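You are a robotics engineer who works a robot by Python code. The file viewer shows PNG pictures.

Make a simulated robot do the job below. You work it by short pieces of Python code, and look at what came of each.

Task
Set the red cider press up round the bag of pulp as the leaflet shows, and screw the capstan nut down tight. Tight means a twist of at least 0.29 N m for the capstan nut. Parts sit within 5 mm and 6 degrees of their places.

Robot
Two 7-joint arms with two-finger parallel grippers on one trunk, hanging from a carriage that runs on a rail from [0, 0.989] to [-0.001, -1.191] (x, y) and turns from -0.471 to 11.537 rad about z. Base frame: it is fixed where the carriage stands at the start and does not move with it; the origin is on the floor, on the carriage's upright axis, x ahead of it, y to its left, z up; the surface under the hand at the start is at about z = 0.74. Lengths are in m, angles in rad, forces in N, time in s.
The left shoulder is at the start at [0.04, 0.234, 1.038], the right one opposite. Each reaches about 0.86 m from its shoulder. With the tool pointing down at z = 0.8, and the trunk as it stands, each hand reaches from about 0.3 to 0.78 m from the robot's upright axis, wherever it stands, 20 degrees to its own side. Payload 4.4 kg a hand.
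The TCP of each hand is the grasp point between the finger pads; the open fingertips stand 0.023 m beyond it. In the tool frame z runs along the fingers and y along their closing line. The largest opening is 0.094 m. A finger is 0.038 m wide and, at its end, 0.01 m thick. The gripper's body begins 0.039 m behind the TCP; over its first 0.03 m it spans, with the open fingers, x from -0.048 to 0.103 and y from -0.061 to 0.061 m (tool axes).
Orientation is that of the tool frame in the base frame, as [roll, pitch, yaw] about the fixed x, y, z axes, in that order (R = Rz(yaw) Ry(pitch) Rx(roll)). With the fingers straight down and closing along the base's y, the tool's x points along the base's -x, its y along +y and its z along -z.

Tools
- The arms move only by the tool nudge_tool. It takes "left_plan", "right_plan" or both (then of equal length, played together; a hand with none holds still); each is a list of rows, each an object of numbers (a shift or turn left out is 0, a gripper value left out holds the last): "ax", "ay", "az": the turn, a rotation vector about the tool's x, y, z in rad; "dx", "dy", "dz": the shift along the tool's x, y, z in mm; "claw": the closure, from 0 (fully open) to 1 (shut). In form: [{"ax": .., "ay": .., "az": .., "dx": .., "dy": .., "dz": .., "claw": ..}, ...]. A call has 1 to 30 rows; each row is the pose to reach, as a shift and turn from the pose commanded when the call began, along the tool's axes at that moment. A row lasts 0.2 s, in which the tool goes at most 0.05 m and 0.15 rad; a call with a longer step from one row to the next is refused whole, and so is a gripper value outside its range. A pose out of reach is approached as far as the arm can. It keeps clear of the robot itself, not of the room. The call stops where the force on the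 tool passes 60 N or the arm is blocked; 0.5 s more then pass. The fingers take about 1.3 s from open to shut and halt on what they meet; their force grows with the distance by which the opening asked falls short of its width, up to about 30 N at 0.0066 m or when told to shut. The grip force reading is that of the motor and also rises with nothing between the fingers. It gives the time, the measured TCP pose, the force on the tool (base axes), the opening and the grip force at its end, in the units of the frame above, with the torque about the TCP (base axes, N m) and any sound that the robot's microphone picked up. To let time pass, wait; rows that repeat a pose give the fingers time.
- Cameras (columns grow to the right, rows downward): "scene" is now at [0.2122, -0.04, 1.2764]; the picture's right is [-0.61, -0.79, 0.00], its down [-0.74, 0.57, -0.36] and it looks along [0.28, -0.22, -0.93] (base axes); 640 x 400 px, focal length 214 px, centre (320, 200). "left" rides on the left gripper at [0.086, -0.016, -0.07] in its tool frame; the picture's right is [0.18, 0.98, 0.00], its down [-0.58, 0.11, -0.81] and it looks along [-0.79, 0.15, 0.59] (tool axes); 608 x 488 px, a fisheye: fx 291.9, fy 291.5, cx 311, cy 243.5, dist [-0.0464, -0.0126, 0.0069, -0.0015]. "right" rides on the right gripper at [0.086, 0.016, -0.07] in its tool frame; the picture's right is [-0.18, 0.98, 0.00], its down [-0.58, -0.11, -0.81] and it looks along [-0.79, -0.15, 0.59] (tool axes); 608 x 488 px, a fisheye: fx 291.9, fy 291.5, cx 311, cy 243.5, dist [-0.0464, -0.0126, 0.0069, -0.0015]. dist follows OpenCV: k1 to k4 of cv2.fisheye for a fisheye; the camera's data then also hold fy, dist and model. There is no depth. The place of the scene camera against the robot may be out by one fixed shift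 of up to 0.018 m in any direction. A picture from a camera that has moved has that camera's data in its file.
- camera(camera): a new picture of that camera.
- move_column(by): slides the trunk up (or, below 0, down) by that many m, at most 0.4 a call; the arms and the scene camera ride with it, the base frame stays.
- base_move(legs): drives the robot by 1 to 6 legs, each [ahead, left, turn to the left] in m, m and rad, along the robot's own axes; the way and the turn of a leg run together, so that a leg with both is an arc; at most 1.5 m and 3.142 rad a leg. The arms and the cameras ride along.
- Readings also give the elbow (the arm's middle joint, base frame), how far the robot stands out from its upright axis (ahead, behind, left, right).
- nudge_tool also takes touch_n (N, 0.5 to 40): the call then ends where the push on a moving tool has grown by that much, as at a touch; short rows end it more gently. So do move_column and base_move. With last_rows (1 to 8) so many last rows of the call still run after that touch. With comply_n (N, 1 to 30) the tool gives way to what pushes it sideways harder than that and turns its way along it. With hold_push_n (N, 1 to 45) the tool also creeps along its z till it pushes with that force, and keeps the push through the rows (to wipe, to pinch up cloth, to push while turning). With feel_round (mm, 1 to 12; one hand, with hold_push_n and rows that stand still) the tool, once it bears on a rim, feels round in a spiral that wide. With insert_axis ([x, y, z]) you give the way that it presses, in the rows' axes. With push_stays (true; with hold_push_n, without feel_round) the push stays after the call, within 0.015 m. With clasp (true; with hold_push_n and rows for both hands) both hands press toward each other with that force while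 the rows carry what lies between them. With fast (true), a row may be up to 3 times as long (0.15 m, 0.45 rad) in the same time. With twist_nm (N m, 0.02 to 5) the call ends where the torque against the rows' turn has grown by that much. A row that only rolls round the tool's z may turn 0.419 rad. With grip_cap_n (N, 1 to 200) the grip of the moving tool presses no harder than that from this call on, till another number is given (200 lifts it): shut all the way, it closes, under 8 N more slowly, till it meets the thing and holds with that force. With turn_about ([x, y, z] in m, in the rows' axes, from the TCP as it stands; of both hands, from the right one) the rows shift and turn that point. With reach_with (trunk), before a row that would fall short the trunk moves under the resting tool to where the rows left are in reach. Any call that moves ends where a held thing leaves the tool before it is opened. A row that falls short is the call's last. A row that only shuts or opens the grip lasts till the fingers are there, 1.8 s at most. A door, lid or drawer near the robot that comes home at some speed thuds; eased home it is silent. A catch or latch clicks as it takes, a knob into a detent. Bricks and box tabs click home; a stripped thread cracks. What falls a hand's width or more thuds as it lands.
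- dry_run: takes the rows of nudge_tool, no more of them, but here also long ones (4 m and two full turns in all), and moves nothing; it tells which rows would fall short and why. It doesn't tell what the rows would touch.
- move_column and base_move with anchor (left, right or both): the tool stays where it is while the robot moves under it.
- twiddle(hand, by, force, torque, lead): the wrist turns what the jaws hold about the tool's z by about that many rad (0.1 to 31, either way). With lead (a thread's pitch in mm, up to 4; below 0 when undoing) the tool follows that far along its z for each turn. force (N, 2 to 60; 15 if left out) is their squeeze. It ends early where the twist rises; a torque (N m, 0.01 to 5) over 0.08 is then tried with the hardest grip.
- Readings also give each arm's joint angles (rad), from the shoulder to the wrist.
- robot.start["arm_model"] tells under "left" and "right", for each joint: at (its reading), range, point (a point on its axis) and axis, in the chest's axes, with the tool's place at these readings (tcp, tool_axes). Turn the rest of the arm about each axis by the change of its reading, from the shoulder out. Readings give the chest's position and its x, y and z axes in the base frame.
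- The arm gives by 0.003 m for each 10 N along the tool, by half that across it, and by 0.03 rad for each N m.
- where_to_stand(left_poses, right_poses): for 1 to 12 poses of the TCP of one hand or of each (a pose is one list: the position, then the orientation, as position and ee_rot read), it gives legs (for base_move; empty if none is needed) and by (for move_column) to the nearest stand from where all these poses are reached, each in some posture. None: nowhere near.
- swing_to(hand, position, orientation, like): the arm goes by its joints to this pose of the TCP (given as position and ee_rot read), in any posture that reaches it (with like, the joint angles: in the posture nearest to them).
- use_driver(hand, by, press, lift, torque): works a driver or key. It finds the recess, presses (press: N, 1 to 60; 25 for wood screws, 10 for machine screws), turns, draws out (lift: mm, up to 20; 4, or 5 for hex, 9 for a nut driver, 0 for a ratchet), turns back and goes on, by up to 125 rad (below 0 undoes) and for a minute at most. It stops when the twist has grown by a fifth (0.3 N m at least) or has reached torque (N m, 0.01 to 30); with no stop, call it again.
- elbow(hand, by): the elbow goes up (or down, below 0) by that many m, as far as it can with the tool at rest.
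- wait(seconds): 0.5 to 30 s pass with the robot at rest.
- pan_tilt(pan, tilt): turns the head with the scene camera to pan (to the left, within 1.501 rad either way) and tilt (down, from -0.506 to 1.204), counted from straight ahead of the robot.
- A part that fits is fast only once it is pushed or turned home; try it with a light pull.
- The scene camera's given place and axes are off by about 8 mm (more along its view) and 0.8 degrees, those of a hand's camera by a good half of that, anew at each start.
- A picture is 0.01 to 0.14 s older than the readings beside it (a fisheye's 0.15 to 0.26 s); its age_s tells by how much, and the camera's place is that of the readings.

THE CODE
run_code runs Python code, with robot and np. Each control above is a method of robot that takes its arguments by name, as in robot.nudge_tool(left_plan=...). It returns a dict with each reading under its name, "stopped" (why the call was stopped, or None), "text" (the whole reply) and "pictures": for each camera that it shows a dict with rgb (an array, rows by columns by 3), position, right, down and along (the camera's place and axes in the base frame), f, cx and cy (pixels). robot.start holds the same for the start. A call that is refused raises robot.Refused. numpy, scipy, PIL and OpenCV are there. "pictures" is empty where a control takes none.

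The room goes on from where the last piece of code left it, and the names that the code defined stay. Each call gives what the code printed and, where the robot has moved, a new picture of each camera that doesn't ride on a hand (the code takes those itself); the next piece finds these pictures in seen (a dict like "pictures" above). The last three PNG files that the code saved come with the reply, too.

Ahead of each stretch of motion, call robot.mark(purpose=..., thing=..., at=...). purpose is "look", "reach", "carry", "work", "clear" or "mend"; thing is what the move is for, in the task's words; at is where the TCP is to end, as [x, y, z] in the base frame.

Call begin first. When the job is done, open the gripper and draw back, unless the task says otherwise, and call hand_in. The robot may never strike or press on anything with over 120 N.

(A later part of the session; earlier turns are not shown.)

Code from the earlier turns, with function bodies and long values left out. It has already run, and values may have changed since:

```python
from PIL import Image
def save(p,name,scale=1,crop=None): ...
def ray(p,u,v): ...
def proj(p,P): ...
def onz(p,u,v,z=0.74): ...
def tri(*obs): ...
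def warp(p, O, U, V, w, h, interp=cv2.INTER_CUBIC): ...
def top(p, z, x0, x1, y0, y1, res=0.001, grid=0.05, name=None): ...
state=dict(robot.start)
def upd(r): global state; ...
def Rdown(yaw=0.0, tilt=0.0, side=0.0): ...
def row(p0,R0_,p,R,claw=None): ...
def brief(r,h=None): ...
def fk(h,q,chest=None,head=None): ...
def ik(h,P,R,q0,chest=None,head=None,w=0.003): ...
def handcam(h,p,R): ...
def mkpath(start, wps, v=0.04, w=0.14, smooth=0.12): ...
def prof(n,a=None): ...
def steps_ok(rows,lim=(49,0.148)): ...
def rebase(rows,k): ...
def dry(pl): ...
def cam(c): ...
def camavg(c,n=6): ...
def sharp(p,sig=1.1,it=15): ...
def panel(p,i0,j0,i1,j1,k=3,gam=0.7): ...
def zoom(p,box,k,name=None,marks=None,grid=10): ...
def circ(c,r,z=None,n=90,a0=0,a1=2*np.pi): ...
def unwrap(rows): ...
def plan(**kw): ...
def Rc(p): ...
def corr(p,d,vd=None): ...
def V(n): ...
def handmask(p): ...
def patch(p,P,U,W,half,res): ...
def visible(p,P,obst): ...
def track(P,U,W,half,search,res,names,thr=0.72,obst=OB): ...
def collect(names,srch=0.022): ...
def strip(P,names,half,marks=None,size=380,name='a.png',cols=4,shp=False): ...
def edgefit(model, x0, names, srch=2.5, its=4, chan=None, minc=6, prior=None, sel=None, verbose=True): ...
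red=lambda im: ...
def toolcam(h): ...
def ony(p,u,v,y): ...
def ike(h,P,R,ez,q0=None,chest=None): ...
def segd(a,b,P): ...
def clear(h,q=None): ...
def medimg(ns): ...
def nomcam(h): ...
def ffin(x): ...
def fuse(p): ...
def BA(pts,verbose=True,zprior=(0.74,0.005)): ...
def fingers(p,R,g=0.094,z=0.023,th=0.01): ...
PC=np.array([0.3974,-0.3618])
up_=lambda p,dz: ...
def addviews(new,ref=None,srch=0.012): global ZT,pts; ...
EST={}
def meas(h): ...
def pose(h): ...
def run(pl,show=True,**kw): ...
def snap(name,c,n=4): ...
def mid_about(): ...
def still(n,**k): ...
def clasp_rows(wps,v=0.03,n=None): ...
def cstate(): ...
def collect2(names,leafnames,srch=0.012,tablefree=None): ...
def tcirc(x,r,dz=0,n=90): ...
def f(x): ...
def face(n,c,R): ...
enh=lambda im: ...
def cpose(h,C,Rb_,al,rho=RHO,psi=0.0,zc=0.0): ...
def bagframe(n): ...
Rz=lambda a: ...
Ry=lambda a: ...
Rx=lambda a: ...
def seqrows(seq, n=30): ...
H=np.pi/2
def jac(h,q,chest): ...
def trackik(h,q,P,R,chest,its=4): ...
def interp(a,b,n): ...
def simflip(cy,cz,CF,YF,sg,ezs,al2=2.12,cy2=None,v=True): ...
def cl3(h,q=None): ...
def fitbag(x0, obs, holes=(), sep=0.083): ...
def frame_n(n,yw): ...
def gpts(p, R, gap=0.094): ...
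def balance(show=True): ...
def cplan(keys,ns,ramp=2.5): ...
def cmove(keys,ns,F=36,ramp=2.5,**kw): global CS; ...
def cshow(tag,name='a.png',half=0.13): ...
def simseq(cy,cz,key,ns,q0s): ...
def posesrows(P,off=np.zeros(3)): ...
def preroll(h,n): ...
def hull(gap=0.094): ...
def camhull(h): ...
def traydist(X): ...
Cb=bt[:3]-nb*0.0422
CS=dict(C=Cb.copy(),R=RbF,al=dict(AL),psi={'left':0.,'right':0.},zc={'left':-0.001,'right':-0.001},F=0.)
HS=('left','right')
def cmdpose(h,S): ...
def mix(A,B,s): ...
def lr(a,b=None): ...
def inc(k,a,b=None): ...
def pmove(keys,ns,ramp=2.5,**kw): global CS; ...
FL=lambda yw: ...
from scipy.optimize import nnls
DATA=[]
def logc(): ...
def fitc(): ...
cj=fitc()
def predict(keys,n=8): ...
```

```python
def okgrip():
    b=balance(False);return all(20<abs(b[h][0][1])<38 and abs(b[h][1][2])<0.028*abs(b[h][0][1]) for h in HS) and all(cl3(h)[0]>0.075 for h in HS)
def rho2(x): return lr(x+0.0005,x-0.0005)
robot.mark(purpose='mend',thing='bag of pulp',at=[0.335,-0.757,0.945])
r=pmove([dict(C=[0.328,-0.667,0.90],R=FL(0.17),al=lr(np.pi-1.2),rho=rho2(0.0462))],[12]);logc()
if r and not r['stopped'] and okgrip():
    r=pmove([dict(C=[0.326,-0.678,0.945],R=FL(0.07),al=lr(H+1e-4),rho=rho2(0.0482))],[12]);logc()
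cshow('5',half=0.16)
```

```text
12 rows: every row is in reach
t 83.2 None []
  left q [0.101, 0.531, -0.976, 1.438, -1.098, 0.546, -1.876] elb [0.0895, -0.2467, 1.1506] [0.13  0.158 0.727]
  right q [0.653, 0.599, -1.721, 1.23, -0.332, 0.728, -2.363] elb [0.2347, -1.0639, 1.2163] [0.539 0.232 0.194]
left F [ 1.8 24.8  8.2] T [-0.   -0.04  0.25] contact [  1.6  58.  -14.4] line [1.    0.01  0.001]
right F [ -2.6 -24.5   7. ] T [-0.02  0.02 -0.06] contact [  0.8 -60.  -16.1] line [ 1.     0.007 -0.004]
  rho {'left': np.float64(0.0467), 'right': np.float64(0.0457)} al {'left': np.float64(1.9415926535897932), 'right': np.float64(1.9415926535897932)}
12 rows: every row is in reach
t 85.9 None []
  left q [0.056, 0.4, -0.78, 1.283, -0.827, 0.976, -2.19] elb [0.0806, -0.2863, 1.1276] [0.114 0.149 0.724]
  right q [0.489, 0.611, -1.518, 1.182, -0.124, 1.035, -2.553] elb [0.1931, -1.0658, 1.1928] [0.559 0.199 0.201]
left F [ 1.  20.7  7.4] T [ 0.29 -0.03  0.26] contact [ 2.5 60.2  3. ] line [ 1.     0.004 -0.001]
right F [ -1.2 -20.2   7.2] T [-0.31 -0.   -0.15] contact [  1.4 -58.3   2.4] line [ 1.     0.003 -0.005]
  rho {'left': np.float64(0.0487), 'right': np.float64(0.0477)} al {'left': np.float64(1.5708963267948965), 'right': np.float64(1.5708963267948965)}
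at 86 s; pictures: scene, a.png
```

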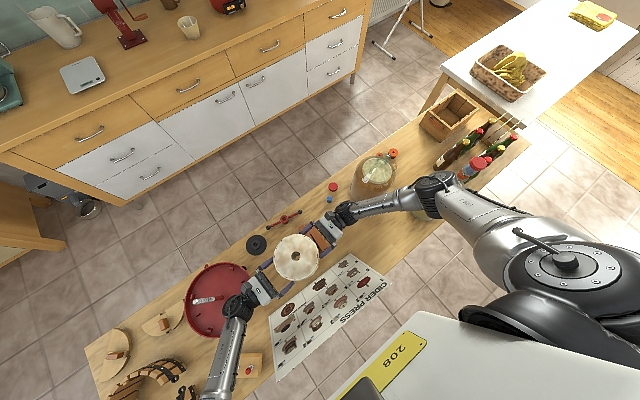

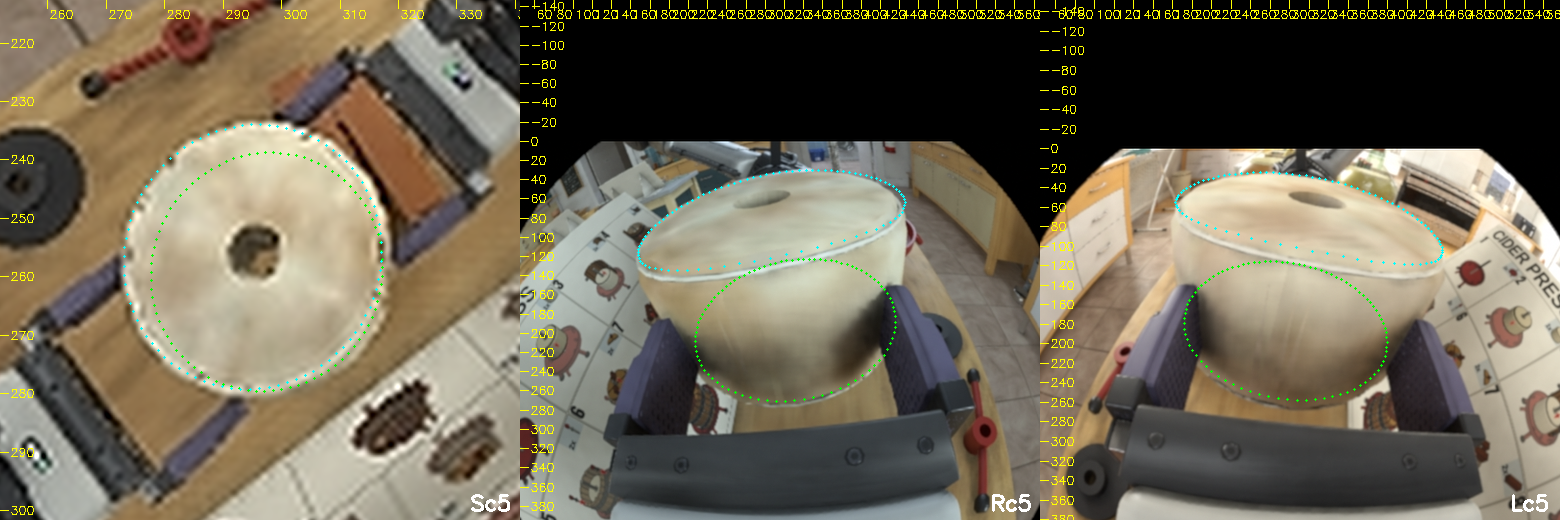

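```python
robot.mark(purpose='mend',thing='bag of pulp',at=[0.332,-0.76,0.945])
r=pmove([dict(R=Rz(0.07)*Ry(-np.pi+0.15),rho=rho2(0.0445)),dict(R=Rz(0.07)*Ry(-H))],[3,13]);logc()
cshow('6',half=0.16)
if r and not r['stopped'] and okgrip():
    r=pmove([dict(R=Rz(0.07))],[15]);logc()
    cshow('7','b.png',half=0.16)
```

```text
16 rows: every row is in reach
t 89.6 None []
  left q [0.201, 0.483, -1.07, 1.257, -0.496, 0.892, -0.803] elb [0.1223, -0.265, 1.1479] [0.112 0.166 0.723]
  right q [0.677, 0.583, -1.892, 1.166, 0.239, 1.052, -1.199] elb [0.2356, -1.0621, 1.2172] [0.561 0.199 0.19 ]
left F [-4.5 26.   0.3] T [-0.24 -0.    0.76] contact [-3.1 60.4 -0.9] line [ 1.     0.005 -0.   ]
right F [ -9.9 -26.4  -0.8] T [ 0.12 -0.03 -0.52] contact [ -3.9 -58.2   0.9] line [ 1.     0.004 -0.004]
  rho {'left': np.float64(0.045), 'right': np.float64(0.044)} al {'left': np.float64(1.5708963267948965), 'right': np.float64(1.5708963267948965)}
at 90 s; pictures: scene, a.png
```

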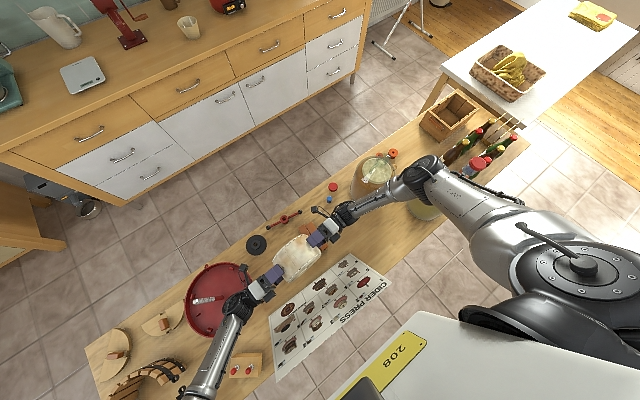

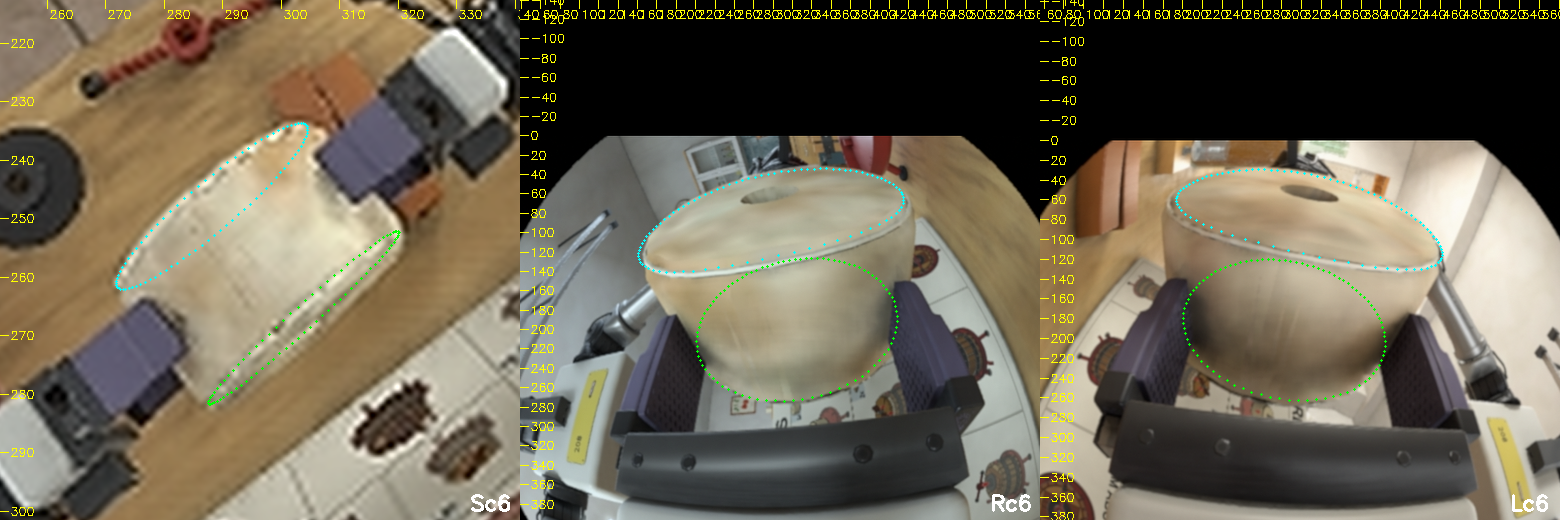

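```python
r=pmove([dict(R=Rz(0.07)*Ry(-H+0.2),psi=inc('psi',0.008,-0.005)),dict(R=Rz(0.07))],[3,13]);logc()
cshow('7',half=0.16)
```

```text
16 rows: every row is in reach
t 93.3 None []
  left q [0.389, 0.541, -1.433, 1.262, -0.077, 0.817, 0.51] elb [0.1743, -0.2466, 1.1713] [0.112 0.169 0.723]
  right q [0.812, 0.525, -2.183, 1.169, 0.517, 1.105, 0.213] elb [0.2687, -1.0439, 1.2365] [0.561 0.197 0.189]
left F [-0.1 26.4 -5.7] T [-0.45 -0.02 -0.3 ] contact [-0.2 59.8 -5.9] line [1.    0.002 0.001]
right F [  0.1 -26.3  -8.2] T [0.34 0.03 0.26] contact [ -3.1 -58.7  -4.3] line [ 1.    -0.001 -0.001]
  rho {'left': np.float64(0.045), 'right': np.float64(0.044)} al {'left': np.float64(1.5708963267948965), 'right': np.float64(1.5708963267948965)}
at 93 s; pictures: scene, a.png
```

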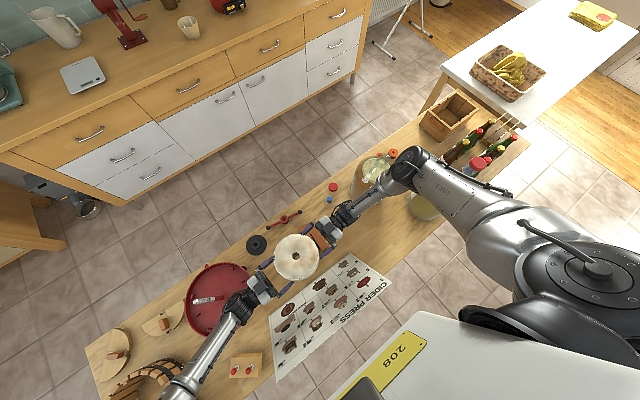

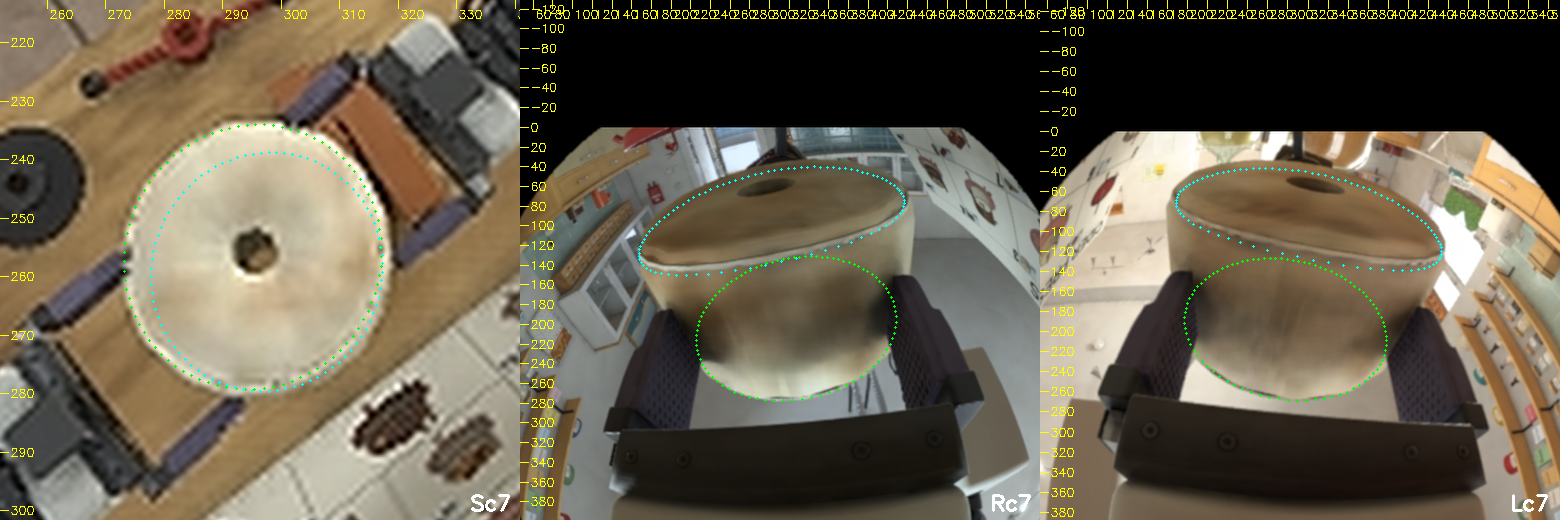

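```python
cj=fitc()
keys=[dict(C=[0.33,-0.64,1.04]),dict(C=[0.335,-0.49,1.075],R=Rz(0.03)),dict(C=np.r_[PC,1.075],R=Rz(0.0)),dict(C=np.r_[PC,1.0]),dict(C=np.r_[PC,0.93],al=lr(1.15)),dict(C=np.r_[PC,0.88]),dict(C=np.r_[PC,0.852])]
predict(keys)
pl,_=cplan(keys,[4,4,4,3,4,3,3],1);dry(pl)
```

```text
c [0.0013 0.     0.    ] res [ 0.8 -2.4  0.3  3.2  0.9  3.4  2.8  3.3  1.  -1.9  0.2 -4.5]
0 compl mm/N 0.89 wz 1.5 F 32.2 rho for 28 0.0463 [ 0.39  0.54 -1.43  1.26 -0.08  0.82  0.51] [ 0.81  0.52 -2.18  1.17  0.52  1.1   0.21]
1 compl mm/N 0.65 wz 1.2 F 44.3 rho for 28 0.0498 [ 0.46  0.76 -1.43  1.66 -0.06  0.63  0.6 ] [ 0.97  0.62 -2.14  1.59  0.57  0.82  0.18]
2 compl mm/N 0.61 wz 1.1 F 47.1 rho for 28 0.0504 [ 0.51  1.05 -1.42  1.66 -0.05  0.95  0.67] [ 0.9   0.38 -1.95  1.61  0.73  0.5   0.08]
3 compl mm/N 0.71 wz 1.0 F 40.6 rho for 28 0.049 [ 0.62  1.04 -1.41  1.23 -0.07  1.38  0.77] [ 0.93  0.03 -1.93  1.2   0.77  0.53  0.22]
4 compl mm/N 0.88 wz 1.2 F 32.6 rho for 28 0.0465 [ 0.58  0.84 -1.43  0.87 -0.09  1.54  0.68] [ 0.83 -0.11 -2.03  0.83  0.71  0.75  0.32]
5 compl mm/N 1.02 wz 1.1 F 28.3 rho for 28 0.0446 [ 0.63  0.87 -1.54  0.94 -0.29  1.16  0.72] [ 0.9  -0.16 -2.2   0.85  0.71  0.39  0.44]
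6 compl mm/N 1.2 wz 1.6 F 23.7 rho for 28 0.0419 [ 0.58  0.67 -1.53  0.57 -0.27  1.32  0.63] [ 0.72 -0.34 -2.36  0.32  0.62  0.65  0.65]
7 compl mm/N 1.12 wz -0.3 F 27.1 rho for 28 0.044 [ 0.57  0.53 -1.51  0.28 -0.27  1.46  0.57] [-1.15 -0.4  -2.57  0.03 -1.45  2.01  0.19]
25 rows: left hand would fall short: row 25 (row 25: the arm is stretched; short by 0.006 m and 0.0 rad; the last pose is in reach with the trunk moved by -0.1 m; with reach_with the robot looks for a place from which the rows are in reach)
right hand would fall short: row 23, 24, 25 (row 23: the arm is stretched; short by 0.013 m and 0.0 rad; the last pose is in reach with the trunk moved by -0.15 m; with reach_with the robot looks for a place from which the rows are in reach)
at 93 s; pictures: scene
```

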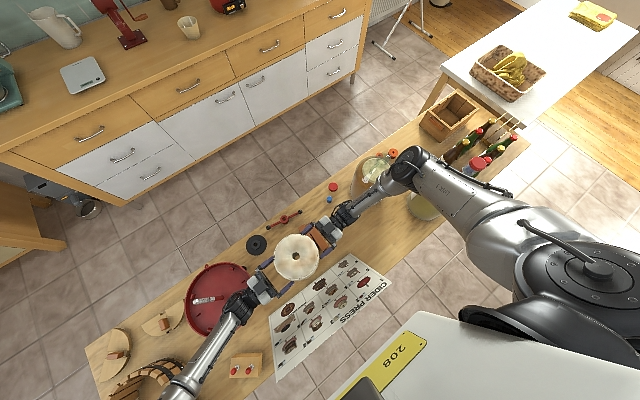

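```python
robot.mark(purpose='carry',thing='bag of pulp',at=[0.397,-0.444,1.068])
r=pmove([dict(C=[0.33,-0.66,1.02],psi=inc('psi',-0.004,0.003)),dict(C=[0.333,-0.58,1.07],rho=rho2(0.0455))],[6,6])
if r and not r['stopped'] and okgrip():
    r=pmove([dict(C=[0.338,-0.46,1.075],R=Rz(0.04)),dict(C=np.r_[PC[0]-0.012,PC[1]-0.015,1.075],R=Rz(0.01)),dict(C=np.r_[PC,1.07],R=Rz(0.0))],[7,7,3])
cshow('8',half=0.16)
```

```text
12 rows: every row is in reach
t 96.1 None []
  left q [0.494, 0.937, -1.44, 1.733, -0.028, 0.728, 0.621] elb [0.1597, -0.13, 1.2659] [0.11  0.265 0.82 ]
  right q [0.993, 0.571, -2.089, 1.658, 0.606, 0.691, 0.19] elb [0.3074, -1.06, 1.2859] [0.467 0.266 0.248]
left F [-0.4 27.4 -8.1] T [-0.37  0.07 -0.11] contact [ 0.8 59.2 -5.5] line [ 1.     0.007 -0.002]
right F [ -1.6 -26.6  -7.2] T [ 0.49 -0.03  0.18] contact [ -2.9 -59.   -5.2] line [ 1.     0.002 -0.004]
  rho {'left': np.float64(0.046), 'right': np.float64(0.045)} al {'left': np.float64(1.5708963267948965), 'right': np.float64(1.5708963267948965)}
17 rows: every row is in reach
t 99.9 None []
  left q [0.613, 1.044, -1.401, 1.189, -0.086, 1.403, 0.773] elb [0.1669, -0.1023, 1.3064] [0.256 0.441 0.942]
  right q [0.922, 0.045, -1.93, 1.183, 0.698, 0.567, 0.284] elb [0.3297, -0.8652, 1.2458] [0.25  0.309 0.364]
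left F [  4.   28.4 -11.8] T [-0.14 -0.07  0.01] contact [-0.5 59.4 -3.9] line [ 1.     0.02  -0.002]
right F [ -3.  -28.1  -3.6] T [0.56 0.05 0.43] contact [ -1.2 -59.   -5.3] line [ 1.     0.019 -0.002]
  rho {'left': np.float64(0.046), 'right': np.float64(0.045)} al {'left': np.float64(1.5708963267948965), 'right': np.float64(1.5708963267948965)}
at 100 s; pictures: scene, a.png
```

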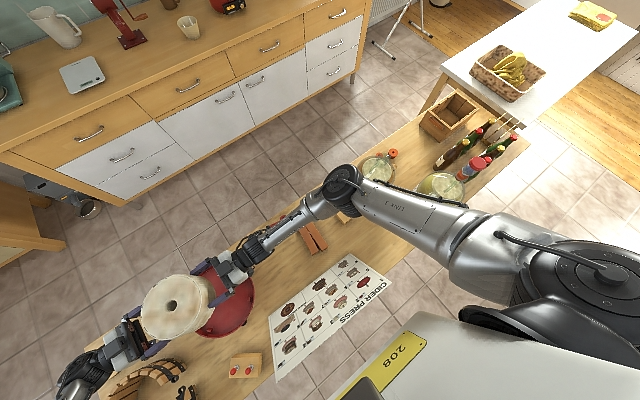

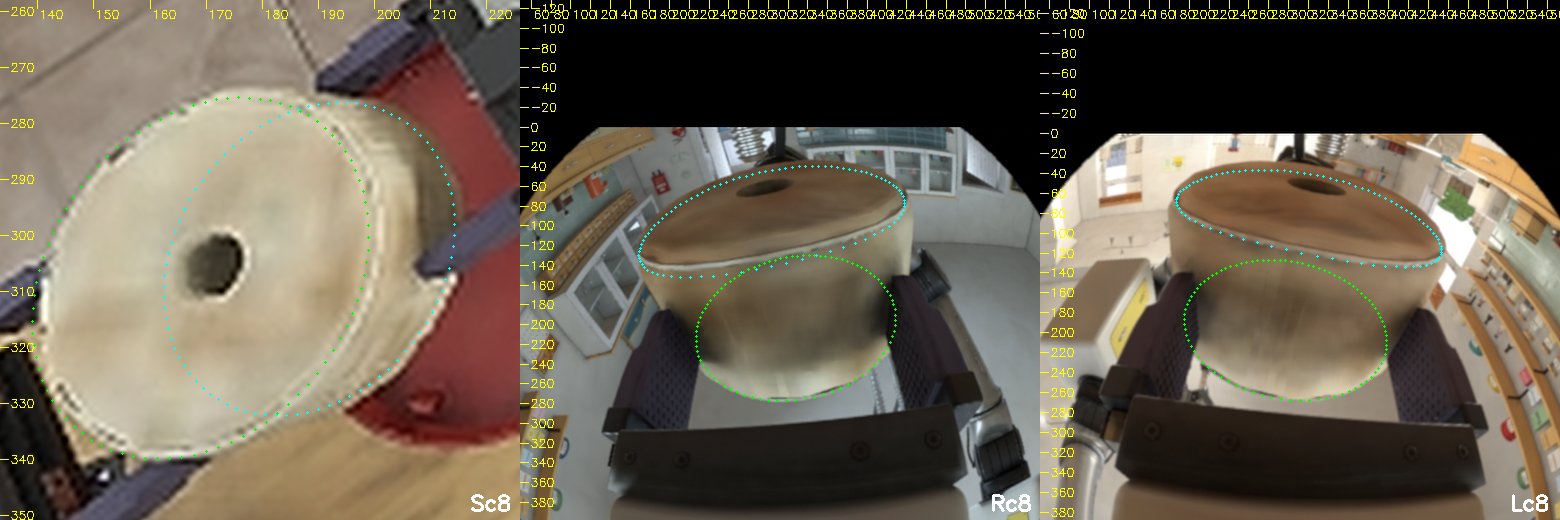

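```python
mk=[np.vstack([circ(PC,0.008,z,24) for z in(1.0,0.99,0.98)]),circ(PC,0.0155,1.07-0.005-0.046,40)]
Image.fromarray(np.hstack([zoom(sharp(V('Rc8')),(225,0,335,100),7,None,mk),zoom(sharp(V('Lc8')),(275,0,385,100),7,None,mk)])).save('a.png')
```

```text
at 100 s; pictures: a.png
```

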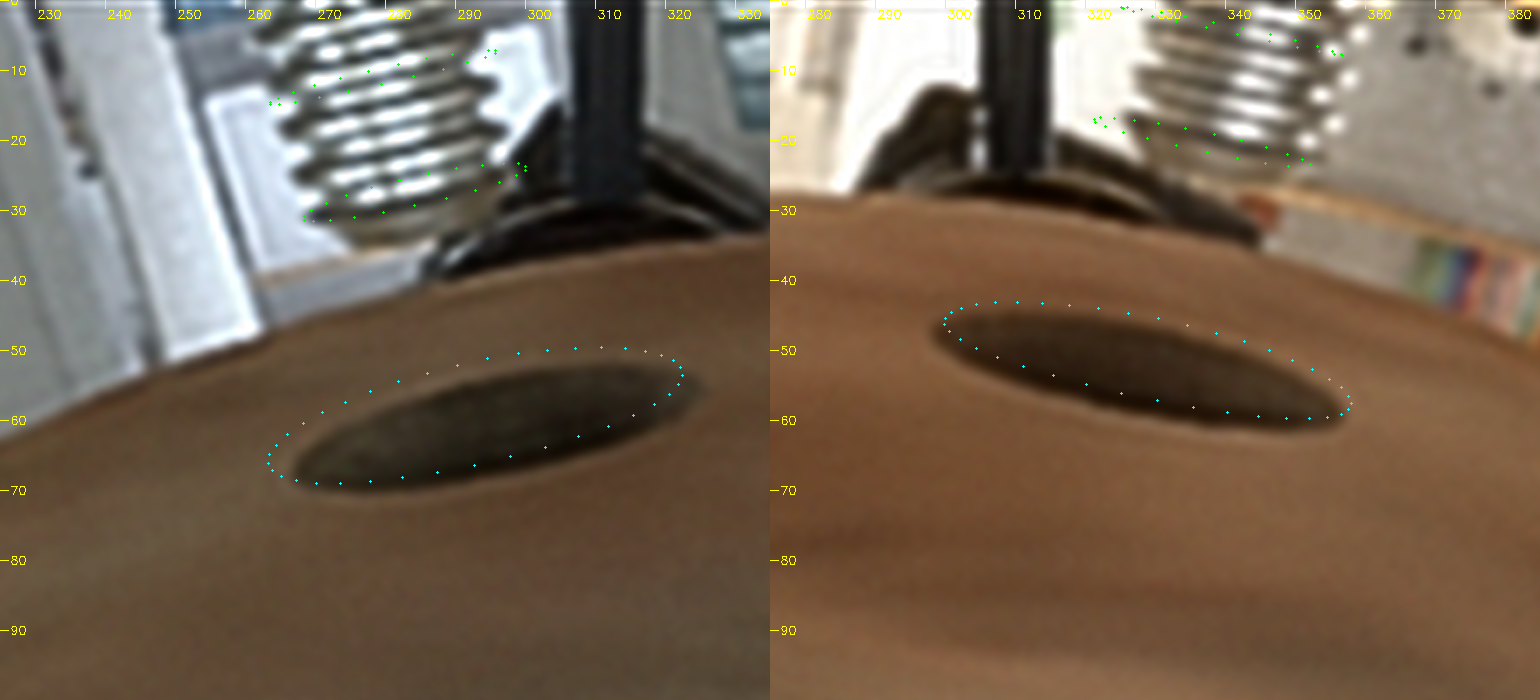

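```python
PB=PC+[0.002,0]
robot.mark(purpose='carry',thing='bag of pulp',at=[0.399,-0.445,0.87])
r=pmove([dict(C=np.r_[PB,1.06],psi=inc('psi',0.0,0.005)),dict(C=np.r_[PB,1.0])],[2,7])
Fs=np.add(r['left_ft_force'],r['right_ft_force']);print(Fs)
if not r['stopped'] and Fs[2]<-9 and np.hypot(*Fs[:2])<5:
    r=pmove([dict(C=np.r_[PB,0.935],al=lr(1.12),rho=rho2(0.0445))],[12])
    print(np.add(r['left_ft_force'],r['right_ft_force']))
cshow('9',half=0.16)
```

```text
9 rows: every row is in reach
t 102.0 None []
  left q [0.571, 0.843, -1.405, 0.838, -0.108, 1.552, 0.695] elb [0.1936, -0.1545, 1.2549] [0.245 0.396 0.942]
  right q [0.82, -0.086, -2.019, 0.82, 0.648, 0.785, 0.365] elb [0.3024, -0.8202, 1.2194] [0.242 0.274 0.395]
left F [  4.   26.9 -12. ] T [ 0.   -0.1   0.09] contact [-0.1 58.6 -3.7] line [ 1.     0.02  -0.001]
right F [ -4.4 -27.8  -2.8] T [0.54 0.1  0.33] contact [ -0.9 -59.4  -4.7] line [ 1.     0.016 -0.002]
  rho {'left': np.float64(0.046), 'right': np.float64(0.045)} al {'left': np.float64(1.5708963267948965), 'right': np.float64(1.5708963267948965)}
[ -0.4  -0.9 -14.8]
12 rows: every row is in reach
t 104.8 None []
  left q [0.654, 0.909, -1.562, 0.983, -0.297, 1.126, 0.749] elb [0.1941, -0.133, 1.2771] [0.234 0.418 0.941]
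  right q [0.925, -0.12, -2.19, 0.901, 0.63, 0.351, 0.49] elb [0.324, -0.8109, 1.2447] [0.231 0.284 0.411]
left F [ 2.3 27.3 -5.9] T [-0.01  0.2   0.05] contact [-0.5 59.8 16.8] line [ 1.     0.024 -0.004]
right F [ -2.8 -28.7  -8.5] T [ 0.01 -0.21  0.32] contact [ -1.  -58.1  11.3] line [1.    0.016 0.01 ]
  rho {'left': np.float64(0.045), 'right': np.float64(0.044)} al {'left': np.float64(1.12), 'right': np.float64(1.12)}
[ -0.5  -1.4 -14.4]
at 105 s; pictures: scene, a.png
```

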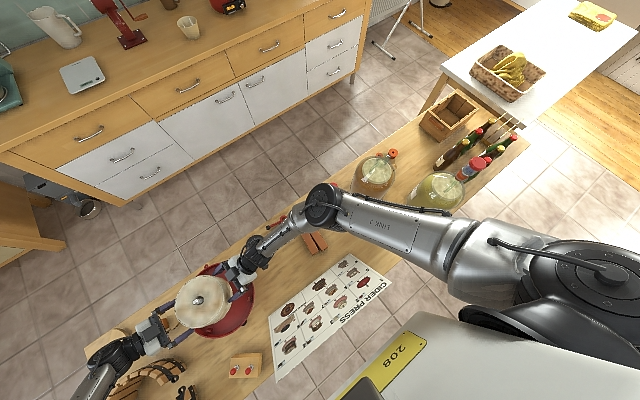

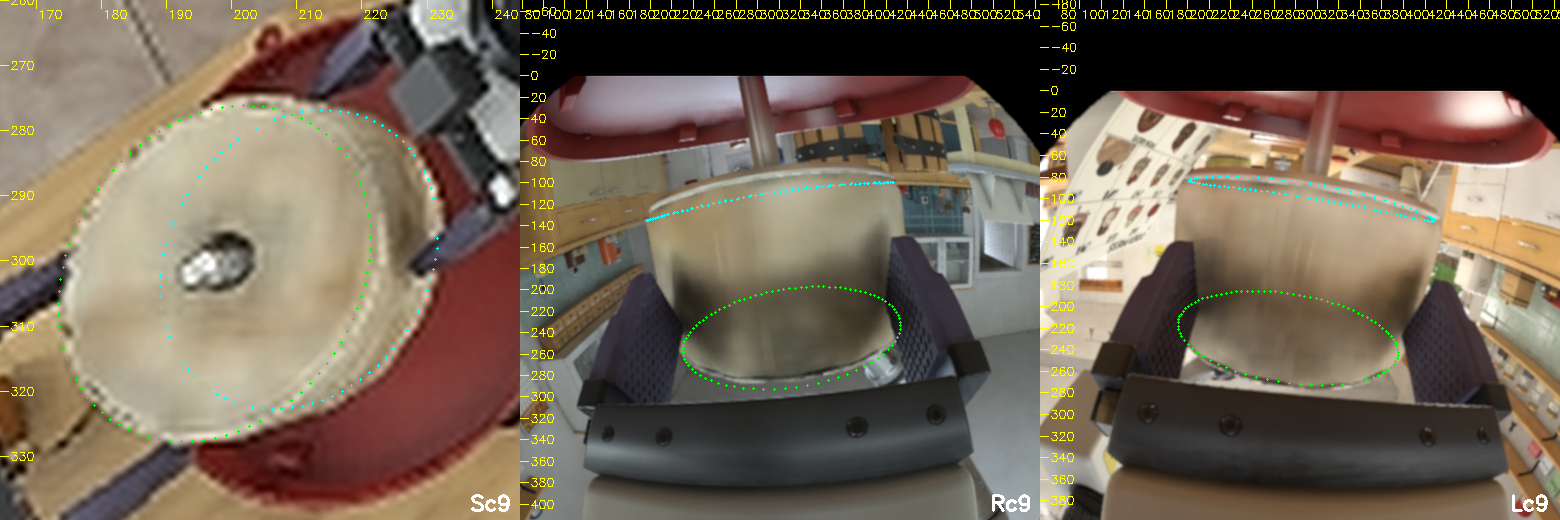

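```python
z0=state['chest position'][2]
r=upd(robot.move_column(by=-0.068));brief(r);EST.clear()
CS['C']=CS['C']+[0,0,-0.068];balance();print(np.add(r['left_ft_force'],r['right_ft_force']))
cshow('10',half=0.16)
```

```text
t 106.2 stopped: None
  left [0.3987, -0.2737, 0.8785] [-3.128, 1.102, 1.606] F [3.8, 27.9, -6.4] T [0.0, 0.25, 0.16] gap 0.0943 gf 0.1 
     q [0.656, 0.908, -1.564, 0.981, -0.3, 1.126, 0.752] elb [0.1954, -0.1348, 1.2106]
  right [0.3997, -0.4473, 0.8724] [-3.123, 1.101, -1.539] F [-3.1, -27.2, -9.5] T [-0.07, -0.29, 0.49] gap 0.0942 gf 0.0 
     q [0.935, -0.127, -2.213, 0.902, 0.674, 0.353, 0.473] elb [0.3248, -0.8065, 1.178]
  >> stops so far: 1, the hardest at 63 N
left F [ 3.8 27.9 -6.4] T [-0.02  0.22  0.03] contact [-0.1 60.3 16.7] line [ 1.     0.023 -0.007]
right F [ -3.1 -27.2  -9.5] T [ 0.04 -0.27  0.39] contact [ -1.  -57.6  11. ] line [1.    0.016 0.009]
[  0.7   0.7 -15.9]
at 106 s; pictures: scene, a.png
```

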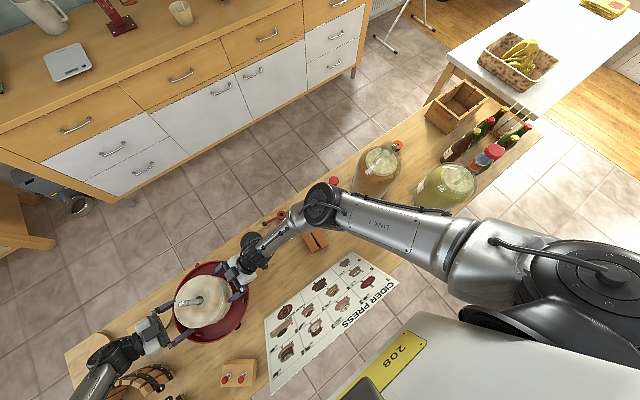

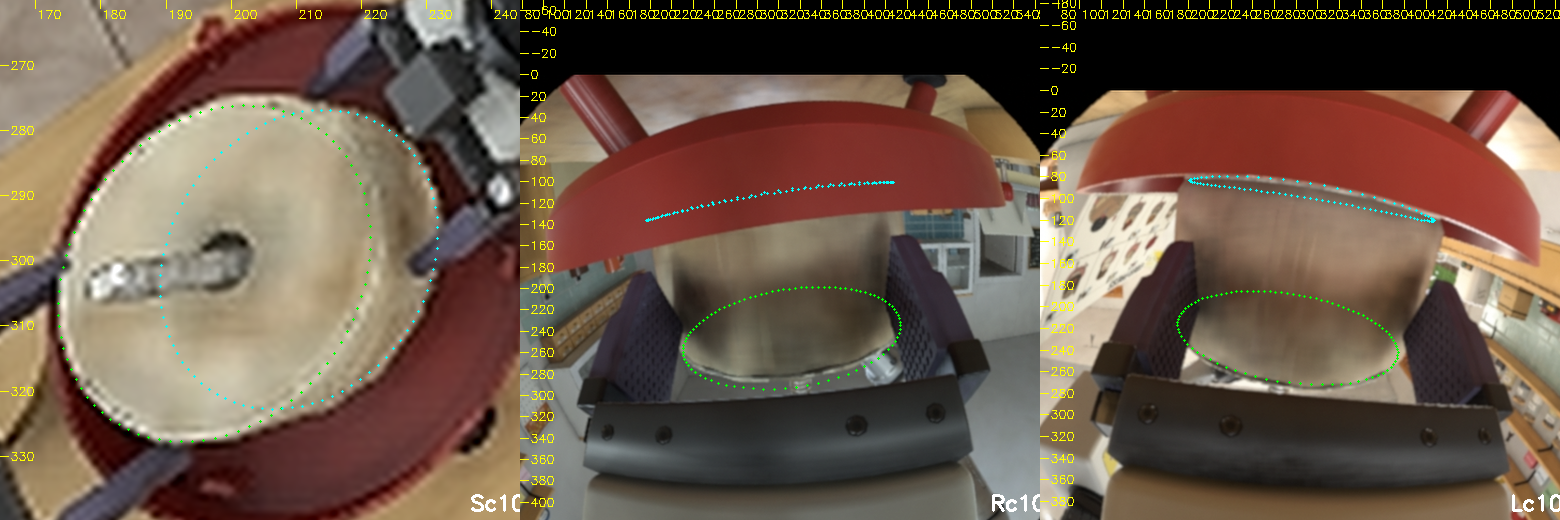

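```python
r=pmove([dict(C=CS['C']+[0,-0.001,-0.019],zc=inc('zc',0.0,0.005))],[6]);print(np.add(r['left_ft_force'],r['right_ft_force']),[pose(h)[0] for h in HS])
```

```text
6 rows: every row is in reach
t 107.7 None []
  left q [0.628, 0.86, -1.543, 0.888, -0.283, 1.178, 0.7] elb [0.1992, -0.1463, 1.1966] [0.239 0.352 0.913]
  right q [0.911, -0.147, -2.229, 0.838, 0.665, 0.419, 0.497] elb [0.3171, -0.8013, 1.1751] [0.228 0.244 0.391]
left F [-3.5 31.5 14.6] T [-0.04 -0.31  0.2 ] contact [-0.3 64.4 25. ] line [1.    0.022 0.012]
right F [ -6.9 -29.4  15.8] T [0.02 0.35 0.42] contact [ -1.8 -53.8  26.4] line [ 1.     0.02  -0.006]
  rho {'left': np.float64(0.045), 'right': np.float64(0.044)} al {'left': np.float64(1.12), 'right': np.float64(1.12)}
[-10.4   2.1  30.4] [array([ 0.3985, -0.2702,  0.8666]), array([ 0.3981, -0.4448,  0.8677])]
at 108 s; pictures: scene
```

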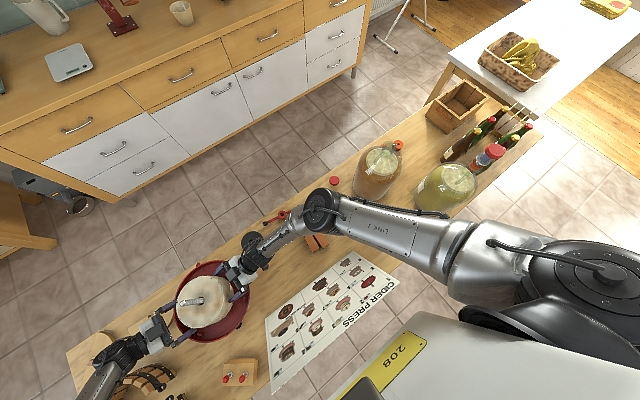

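```python
r=pmove([dict(C=CS['C']+[0,-0.0008,0.0115]),dict(C=CS['C']+[0,-0.0012,0.0085])],[4,3],ramp=1);print(np.add(r['left_ft_force'],r['right_ft_force']),[pose(h)[0] for h in HS],(pose('left')[0]+pose('right')[0])/2)
```

```text
7 rows: every row is in reach
t 109.4 None []
  left q [0.642, 0.878, -1.555, 0.932, -0.302, 1.141, 0.731] elb [0.1948, -0.1445, 1.2018] [0.234 0.357 0.912]
  right q [0.927, -0.127, -2.217, 0.887, 0.663, 0.368, 0.483] elb [0.3208, -0.8075, 1.1777] [0.231 0.246 0.384]
left F [ 2.5 28.5 -6.6] T [-0.04 -0.02 -0.05] contact [-0.1 60.3 17.1] line [ 1.     0.016 -0.001]
right F [ -4.1 -27.5  -3.6] T [-0.01 -0.13  0.46] contact [ -1.9 -57.4  18.7] line [1.    0.015 0.005]
  rho {'left': np.float64(0.045), 'right': np.float64(0.044)} al {'left': np.float64(1.12), 'right': np.float64(1.12)}
[ -1.6   1.  -10.2] [array([ 0.3988, -0.2753,  0.8678]), array([ 0.398 , -0.4497,  0.8692])] [ 0.3984 -0.3625  0.8685]
at 109 s; pictures: scene
```

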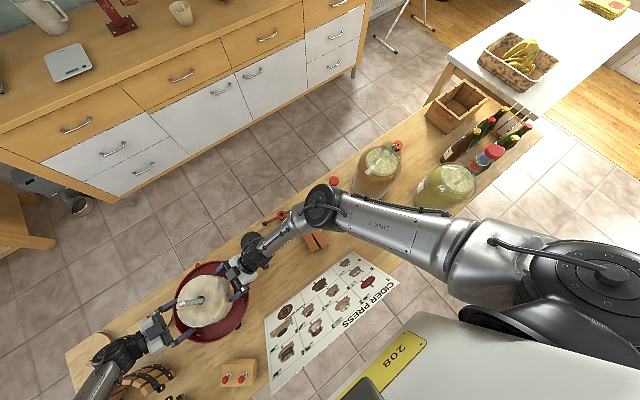

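```python
print(tri((V('L2'),204,28),(V('S0'),220+122/6,190+605/6)),tri((V('L2'),283.5,108),(V('S0'),220+275/6,190+235/6)),tri((V('L2'),295,108.5),(V('S0'),220+260/6,190+215/6)))
zc=0.882
ims=[top(sharp(V(n)) if n[0]=='L' else V(n),zc,0.07,0.42,-0.16,0.16,0.0004,0.02) for n in('S0','S1','L2')]
Image.fromarray(np.hstack(ims[:2])).save('a.png');Image.fromarray(ims[2]).save('b.png')
```

```text
(array([0.2878, 0.0696, 0.867 ]), [0.0012, 0.0012]) (array([ 0.3514, -0.022 ,  0.8677]), [0.0001, 0.0001]) (array([ 0.3611, -0.0221,  0.8668]), [0.001, 0.001])
at 109 s; pictures: a.png, b.png
```

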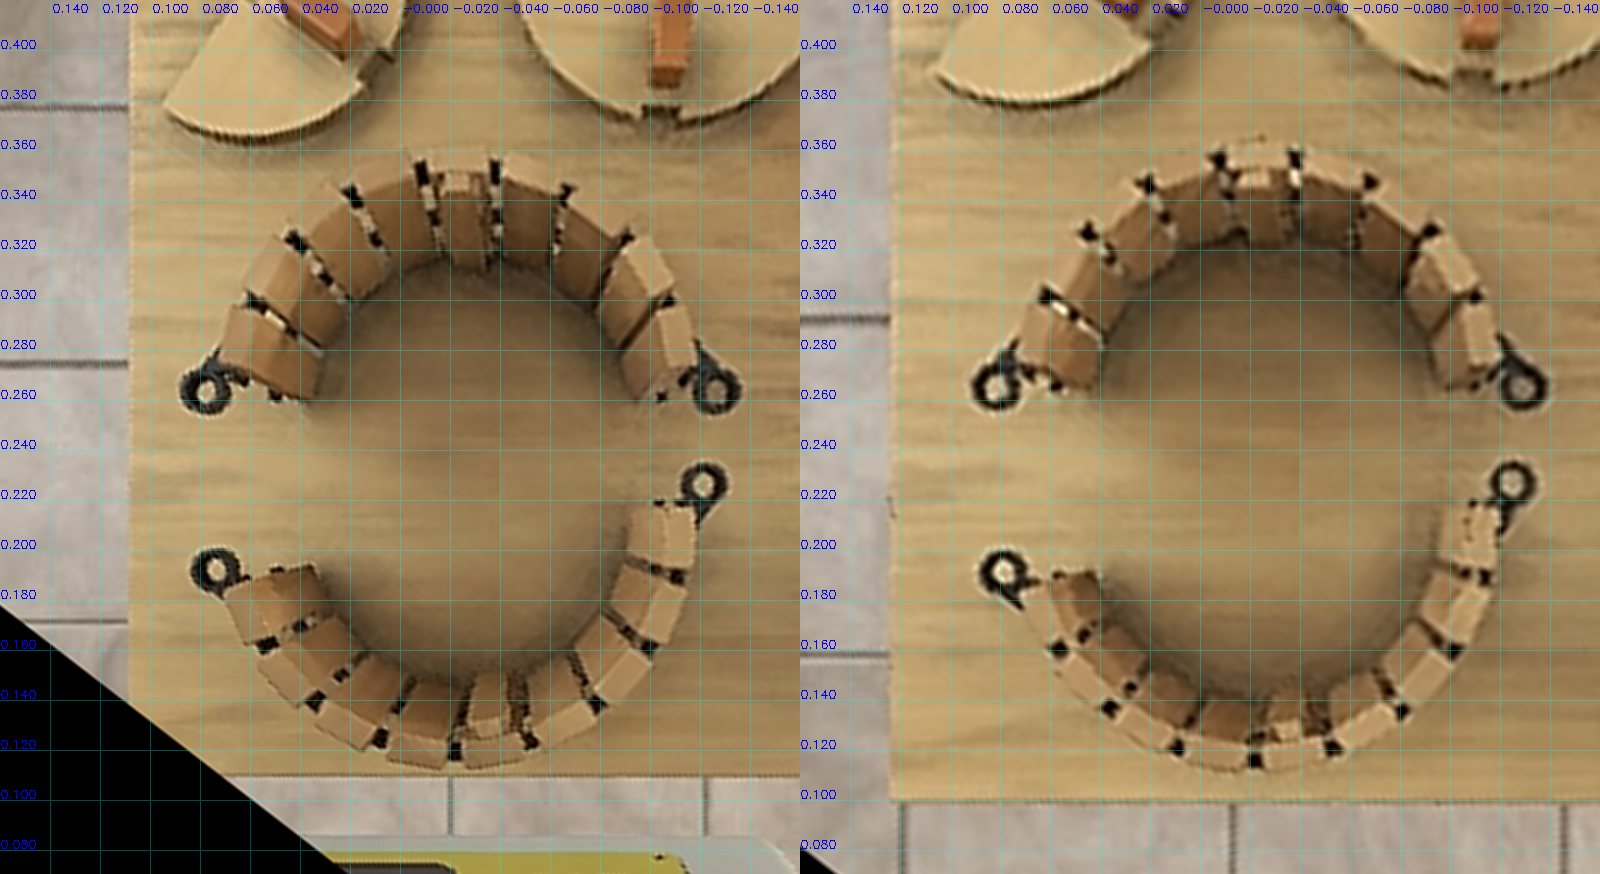

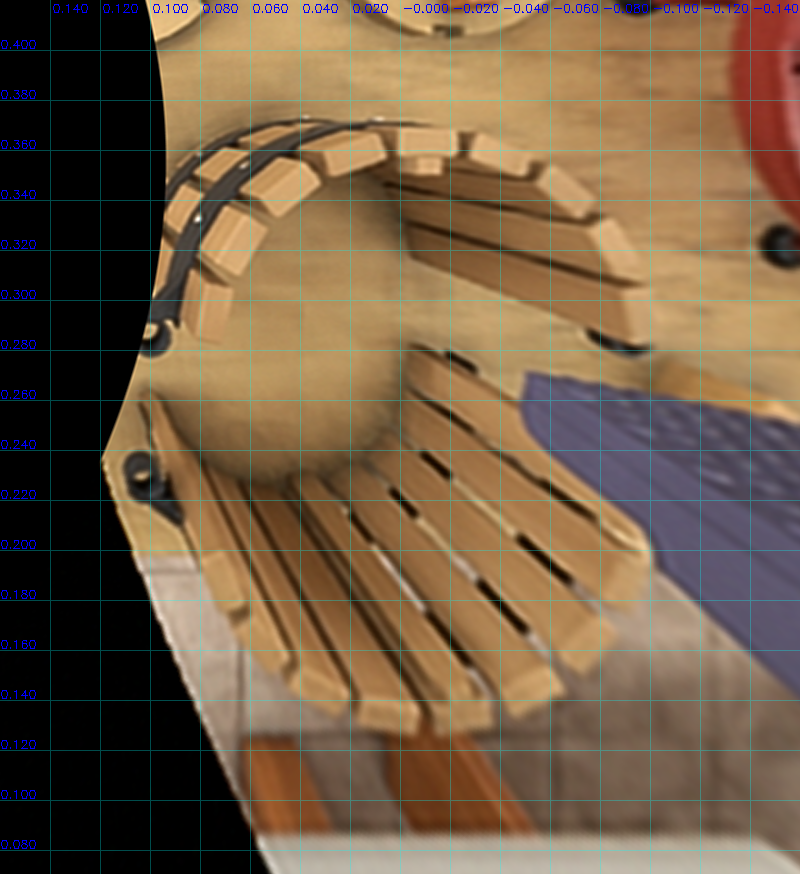

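```python
def trz(z,*obs): return tri(*[(V(n),*proj(V(n),[x,y,z])) for n,x,y in obs])
E={'A+':trz(0.882,('S0',0.2636,0.078),('S1',0.2656,0.0815),('L2',0.2852,0.0995)),'A-':trz(0.882,('S0',0.2636,-0.1265),('S1',0.2656,-0.129),('R0',*onz(V('R0'),507.5,49.5,0.882)[:2])),
'B+':trz(0.882,('S0',0.192,0.0738),('S1',0.1912,0.0785),('L2',0.2292,0.1025)),'B-':trz(0.882,('S0',0.2264,-0.1218),('S1',0.2276,-0.1255),('R0',*onz(V('R0'),504,22,0.882)[:2]))}
for k in E: print(k,E[k])
def halfpose(a,b,sg):
    c=(E[a][0]+E[b][0])/2;d=E[a][0]-E[b][0];return c,np.arctan2(-d[0],d[1])+(0 if sg>0 else np.pi),np.linalg.norm(d[:2])/2
cA,tA,reA=halfpose('A+','A-',1);cB,tB,reB=halfpose('B+','B-',-1);print(cA,tA,reA,cB,tB,reB)
def slats(c,th,z,ri=0.084,t=0.012,w=0.0245,da=0.336,rib=True,n=6):
    o=[]
    def rect(a,r0,r1,w_):
        C=np.array([[r0,-w_/2],[r1,-w_/2],[r1,w_/2],[r0,w_/2],[r0,-w_/2]]);X=np.array([p+(q-p)*s for p,q in zip(C[:-1],C[1:]) for s in np.linspace(0,1,n)[:-1]])
        return Rz(a).apply(np.c_[X,np.zeros(len(X))])+[c[0],c[1],z]
    for i in range(-4,5): o.append(rect(th+i*da,ri,ri+t,w))
    if rib: o.append(rect(th,ri-0.007,ri,0.012))
    return np.vstack(o)
mk=[slats(cA,tA,0.867),slats(cB,tB,0.867),np.vstack([circ(E[k][0],r_,n=20) for k in E for r_ in(0.0055,0.011)])]
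zoom(V('S0'),(225,200,380,375),7,'a.png',mk);zoom(sharp(V('L2')),(70,0,330,190),5.5,'b.png',mk)
ims=[top(V(n),0.822,0.255,0.54,-0.505,-0.22,0.00036,0.02) for n in('S0','R0','R10','L12')]
Image.fromarray(np.vstack([np.hstack(ims[:2]),np.hstack(ims[2:])])).save('c.png')
```

```text
A+ (array([0.2685, 0.0901, 0.8439]), [0.0002, 0.0005, 0.0004])
A- (array([ 0.2688, -0.1349,  0.8426]), [0.0003, 0.0002, 0.0002])
B+ (array([0.1888, 0.0903, 0.8266]), [0.0005, 0.0, 0.0004])
B- (array([ 0.2275, -0.1328,  0.8283]), [0.0004, 0.0012, 0.0015])
[ 0.2686 -0.0224  0.8433] 0.0013333325432105727 0.11250009999995554 [ 0.2082 -0.0212  0.8275] 3.313348364755842 0.11321583369829506
at 109 s; pictures: a.png, b.png, c.png
```

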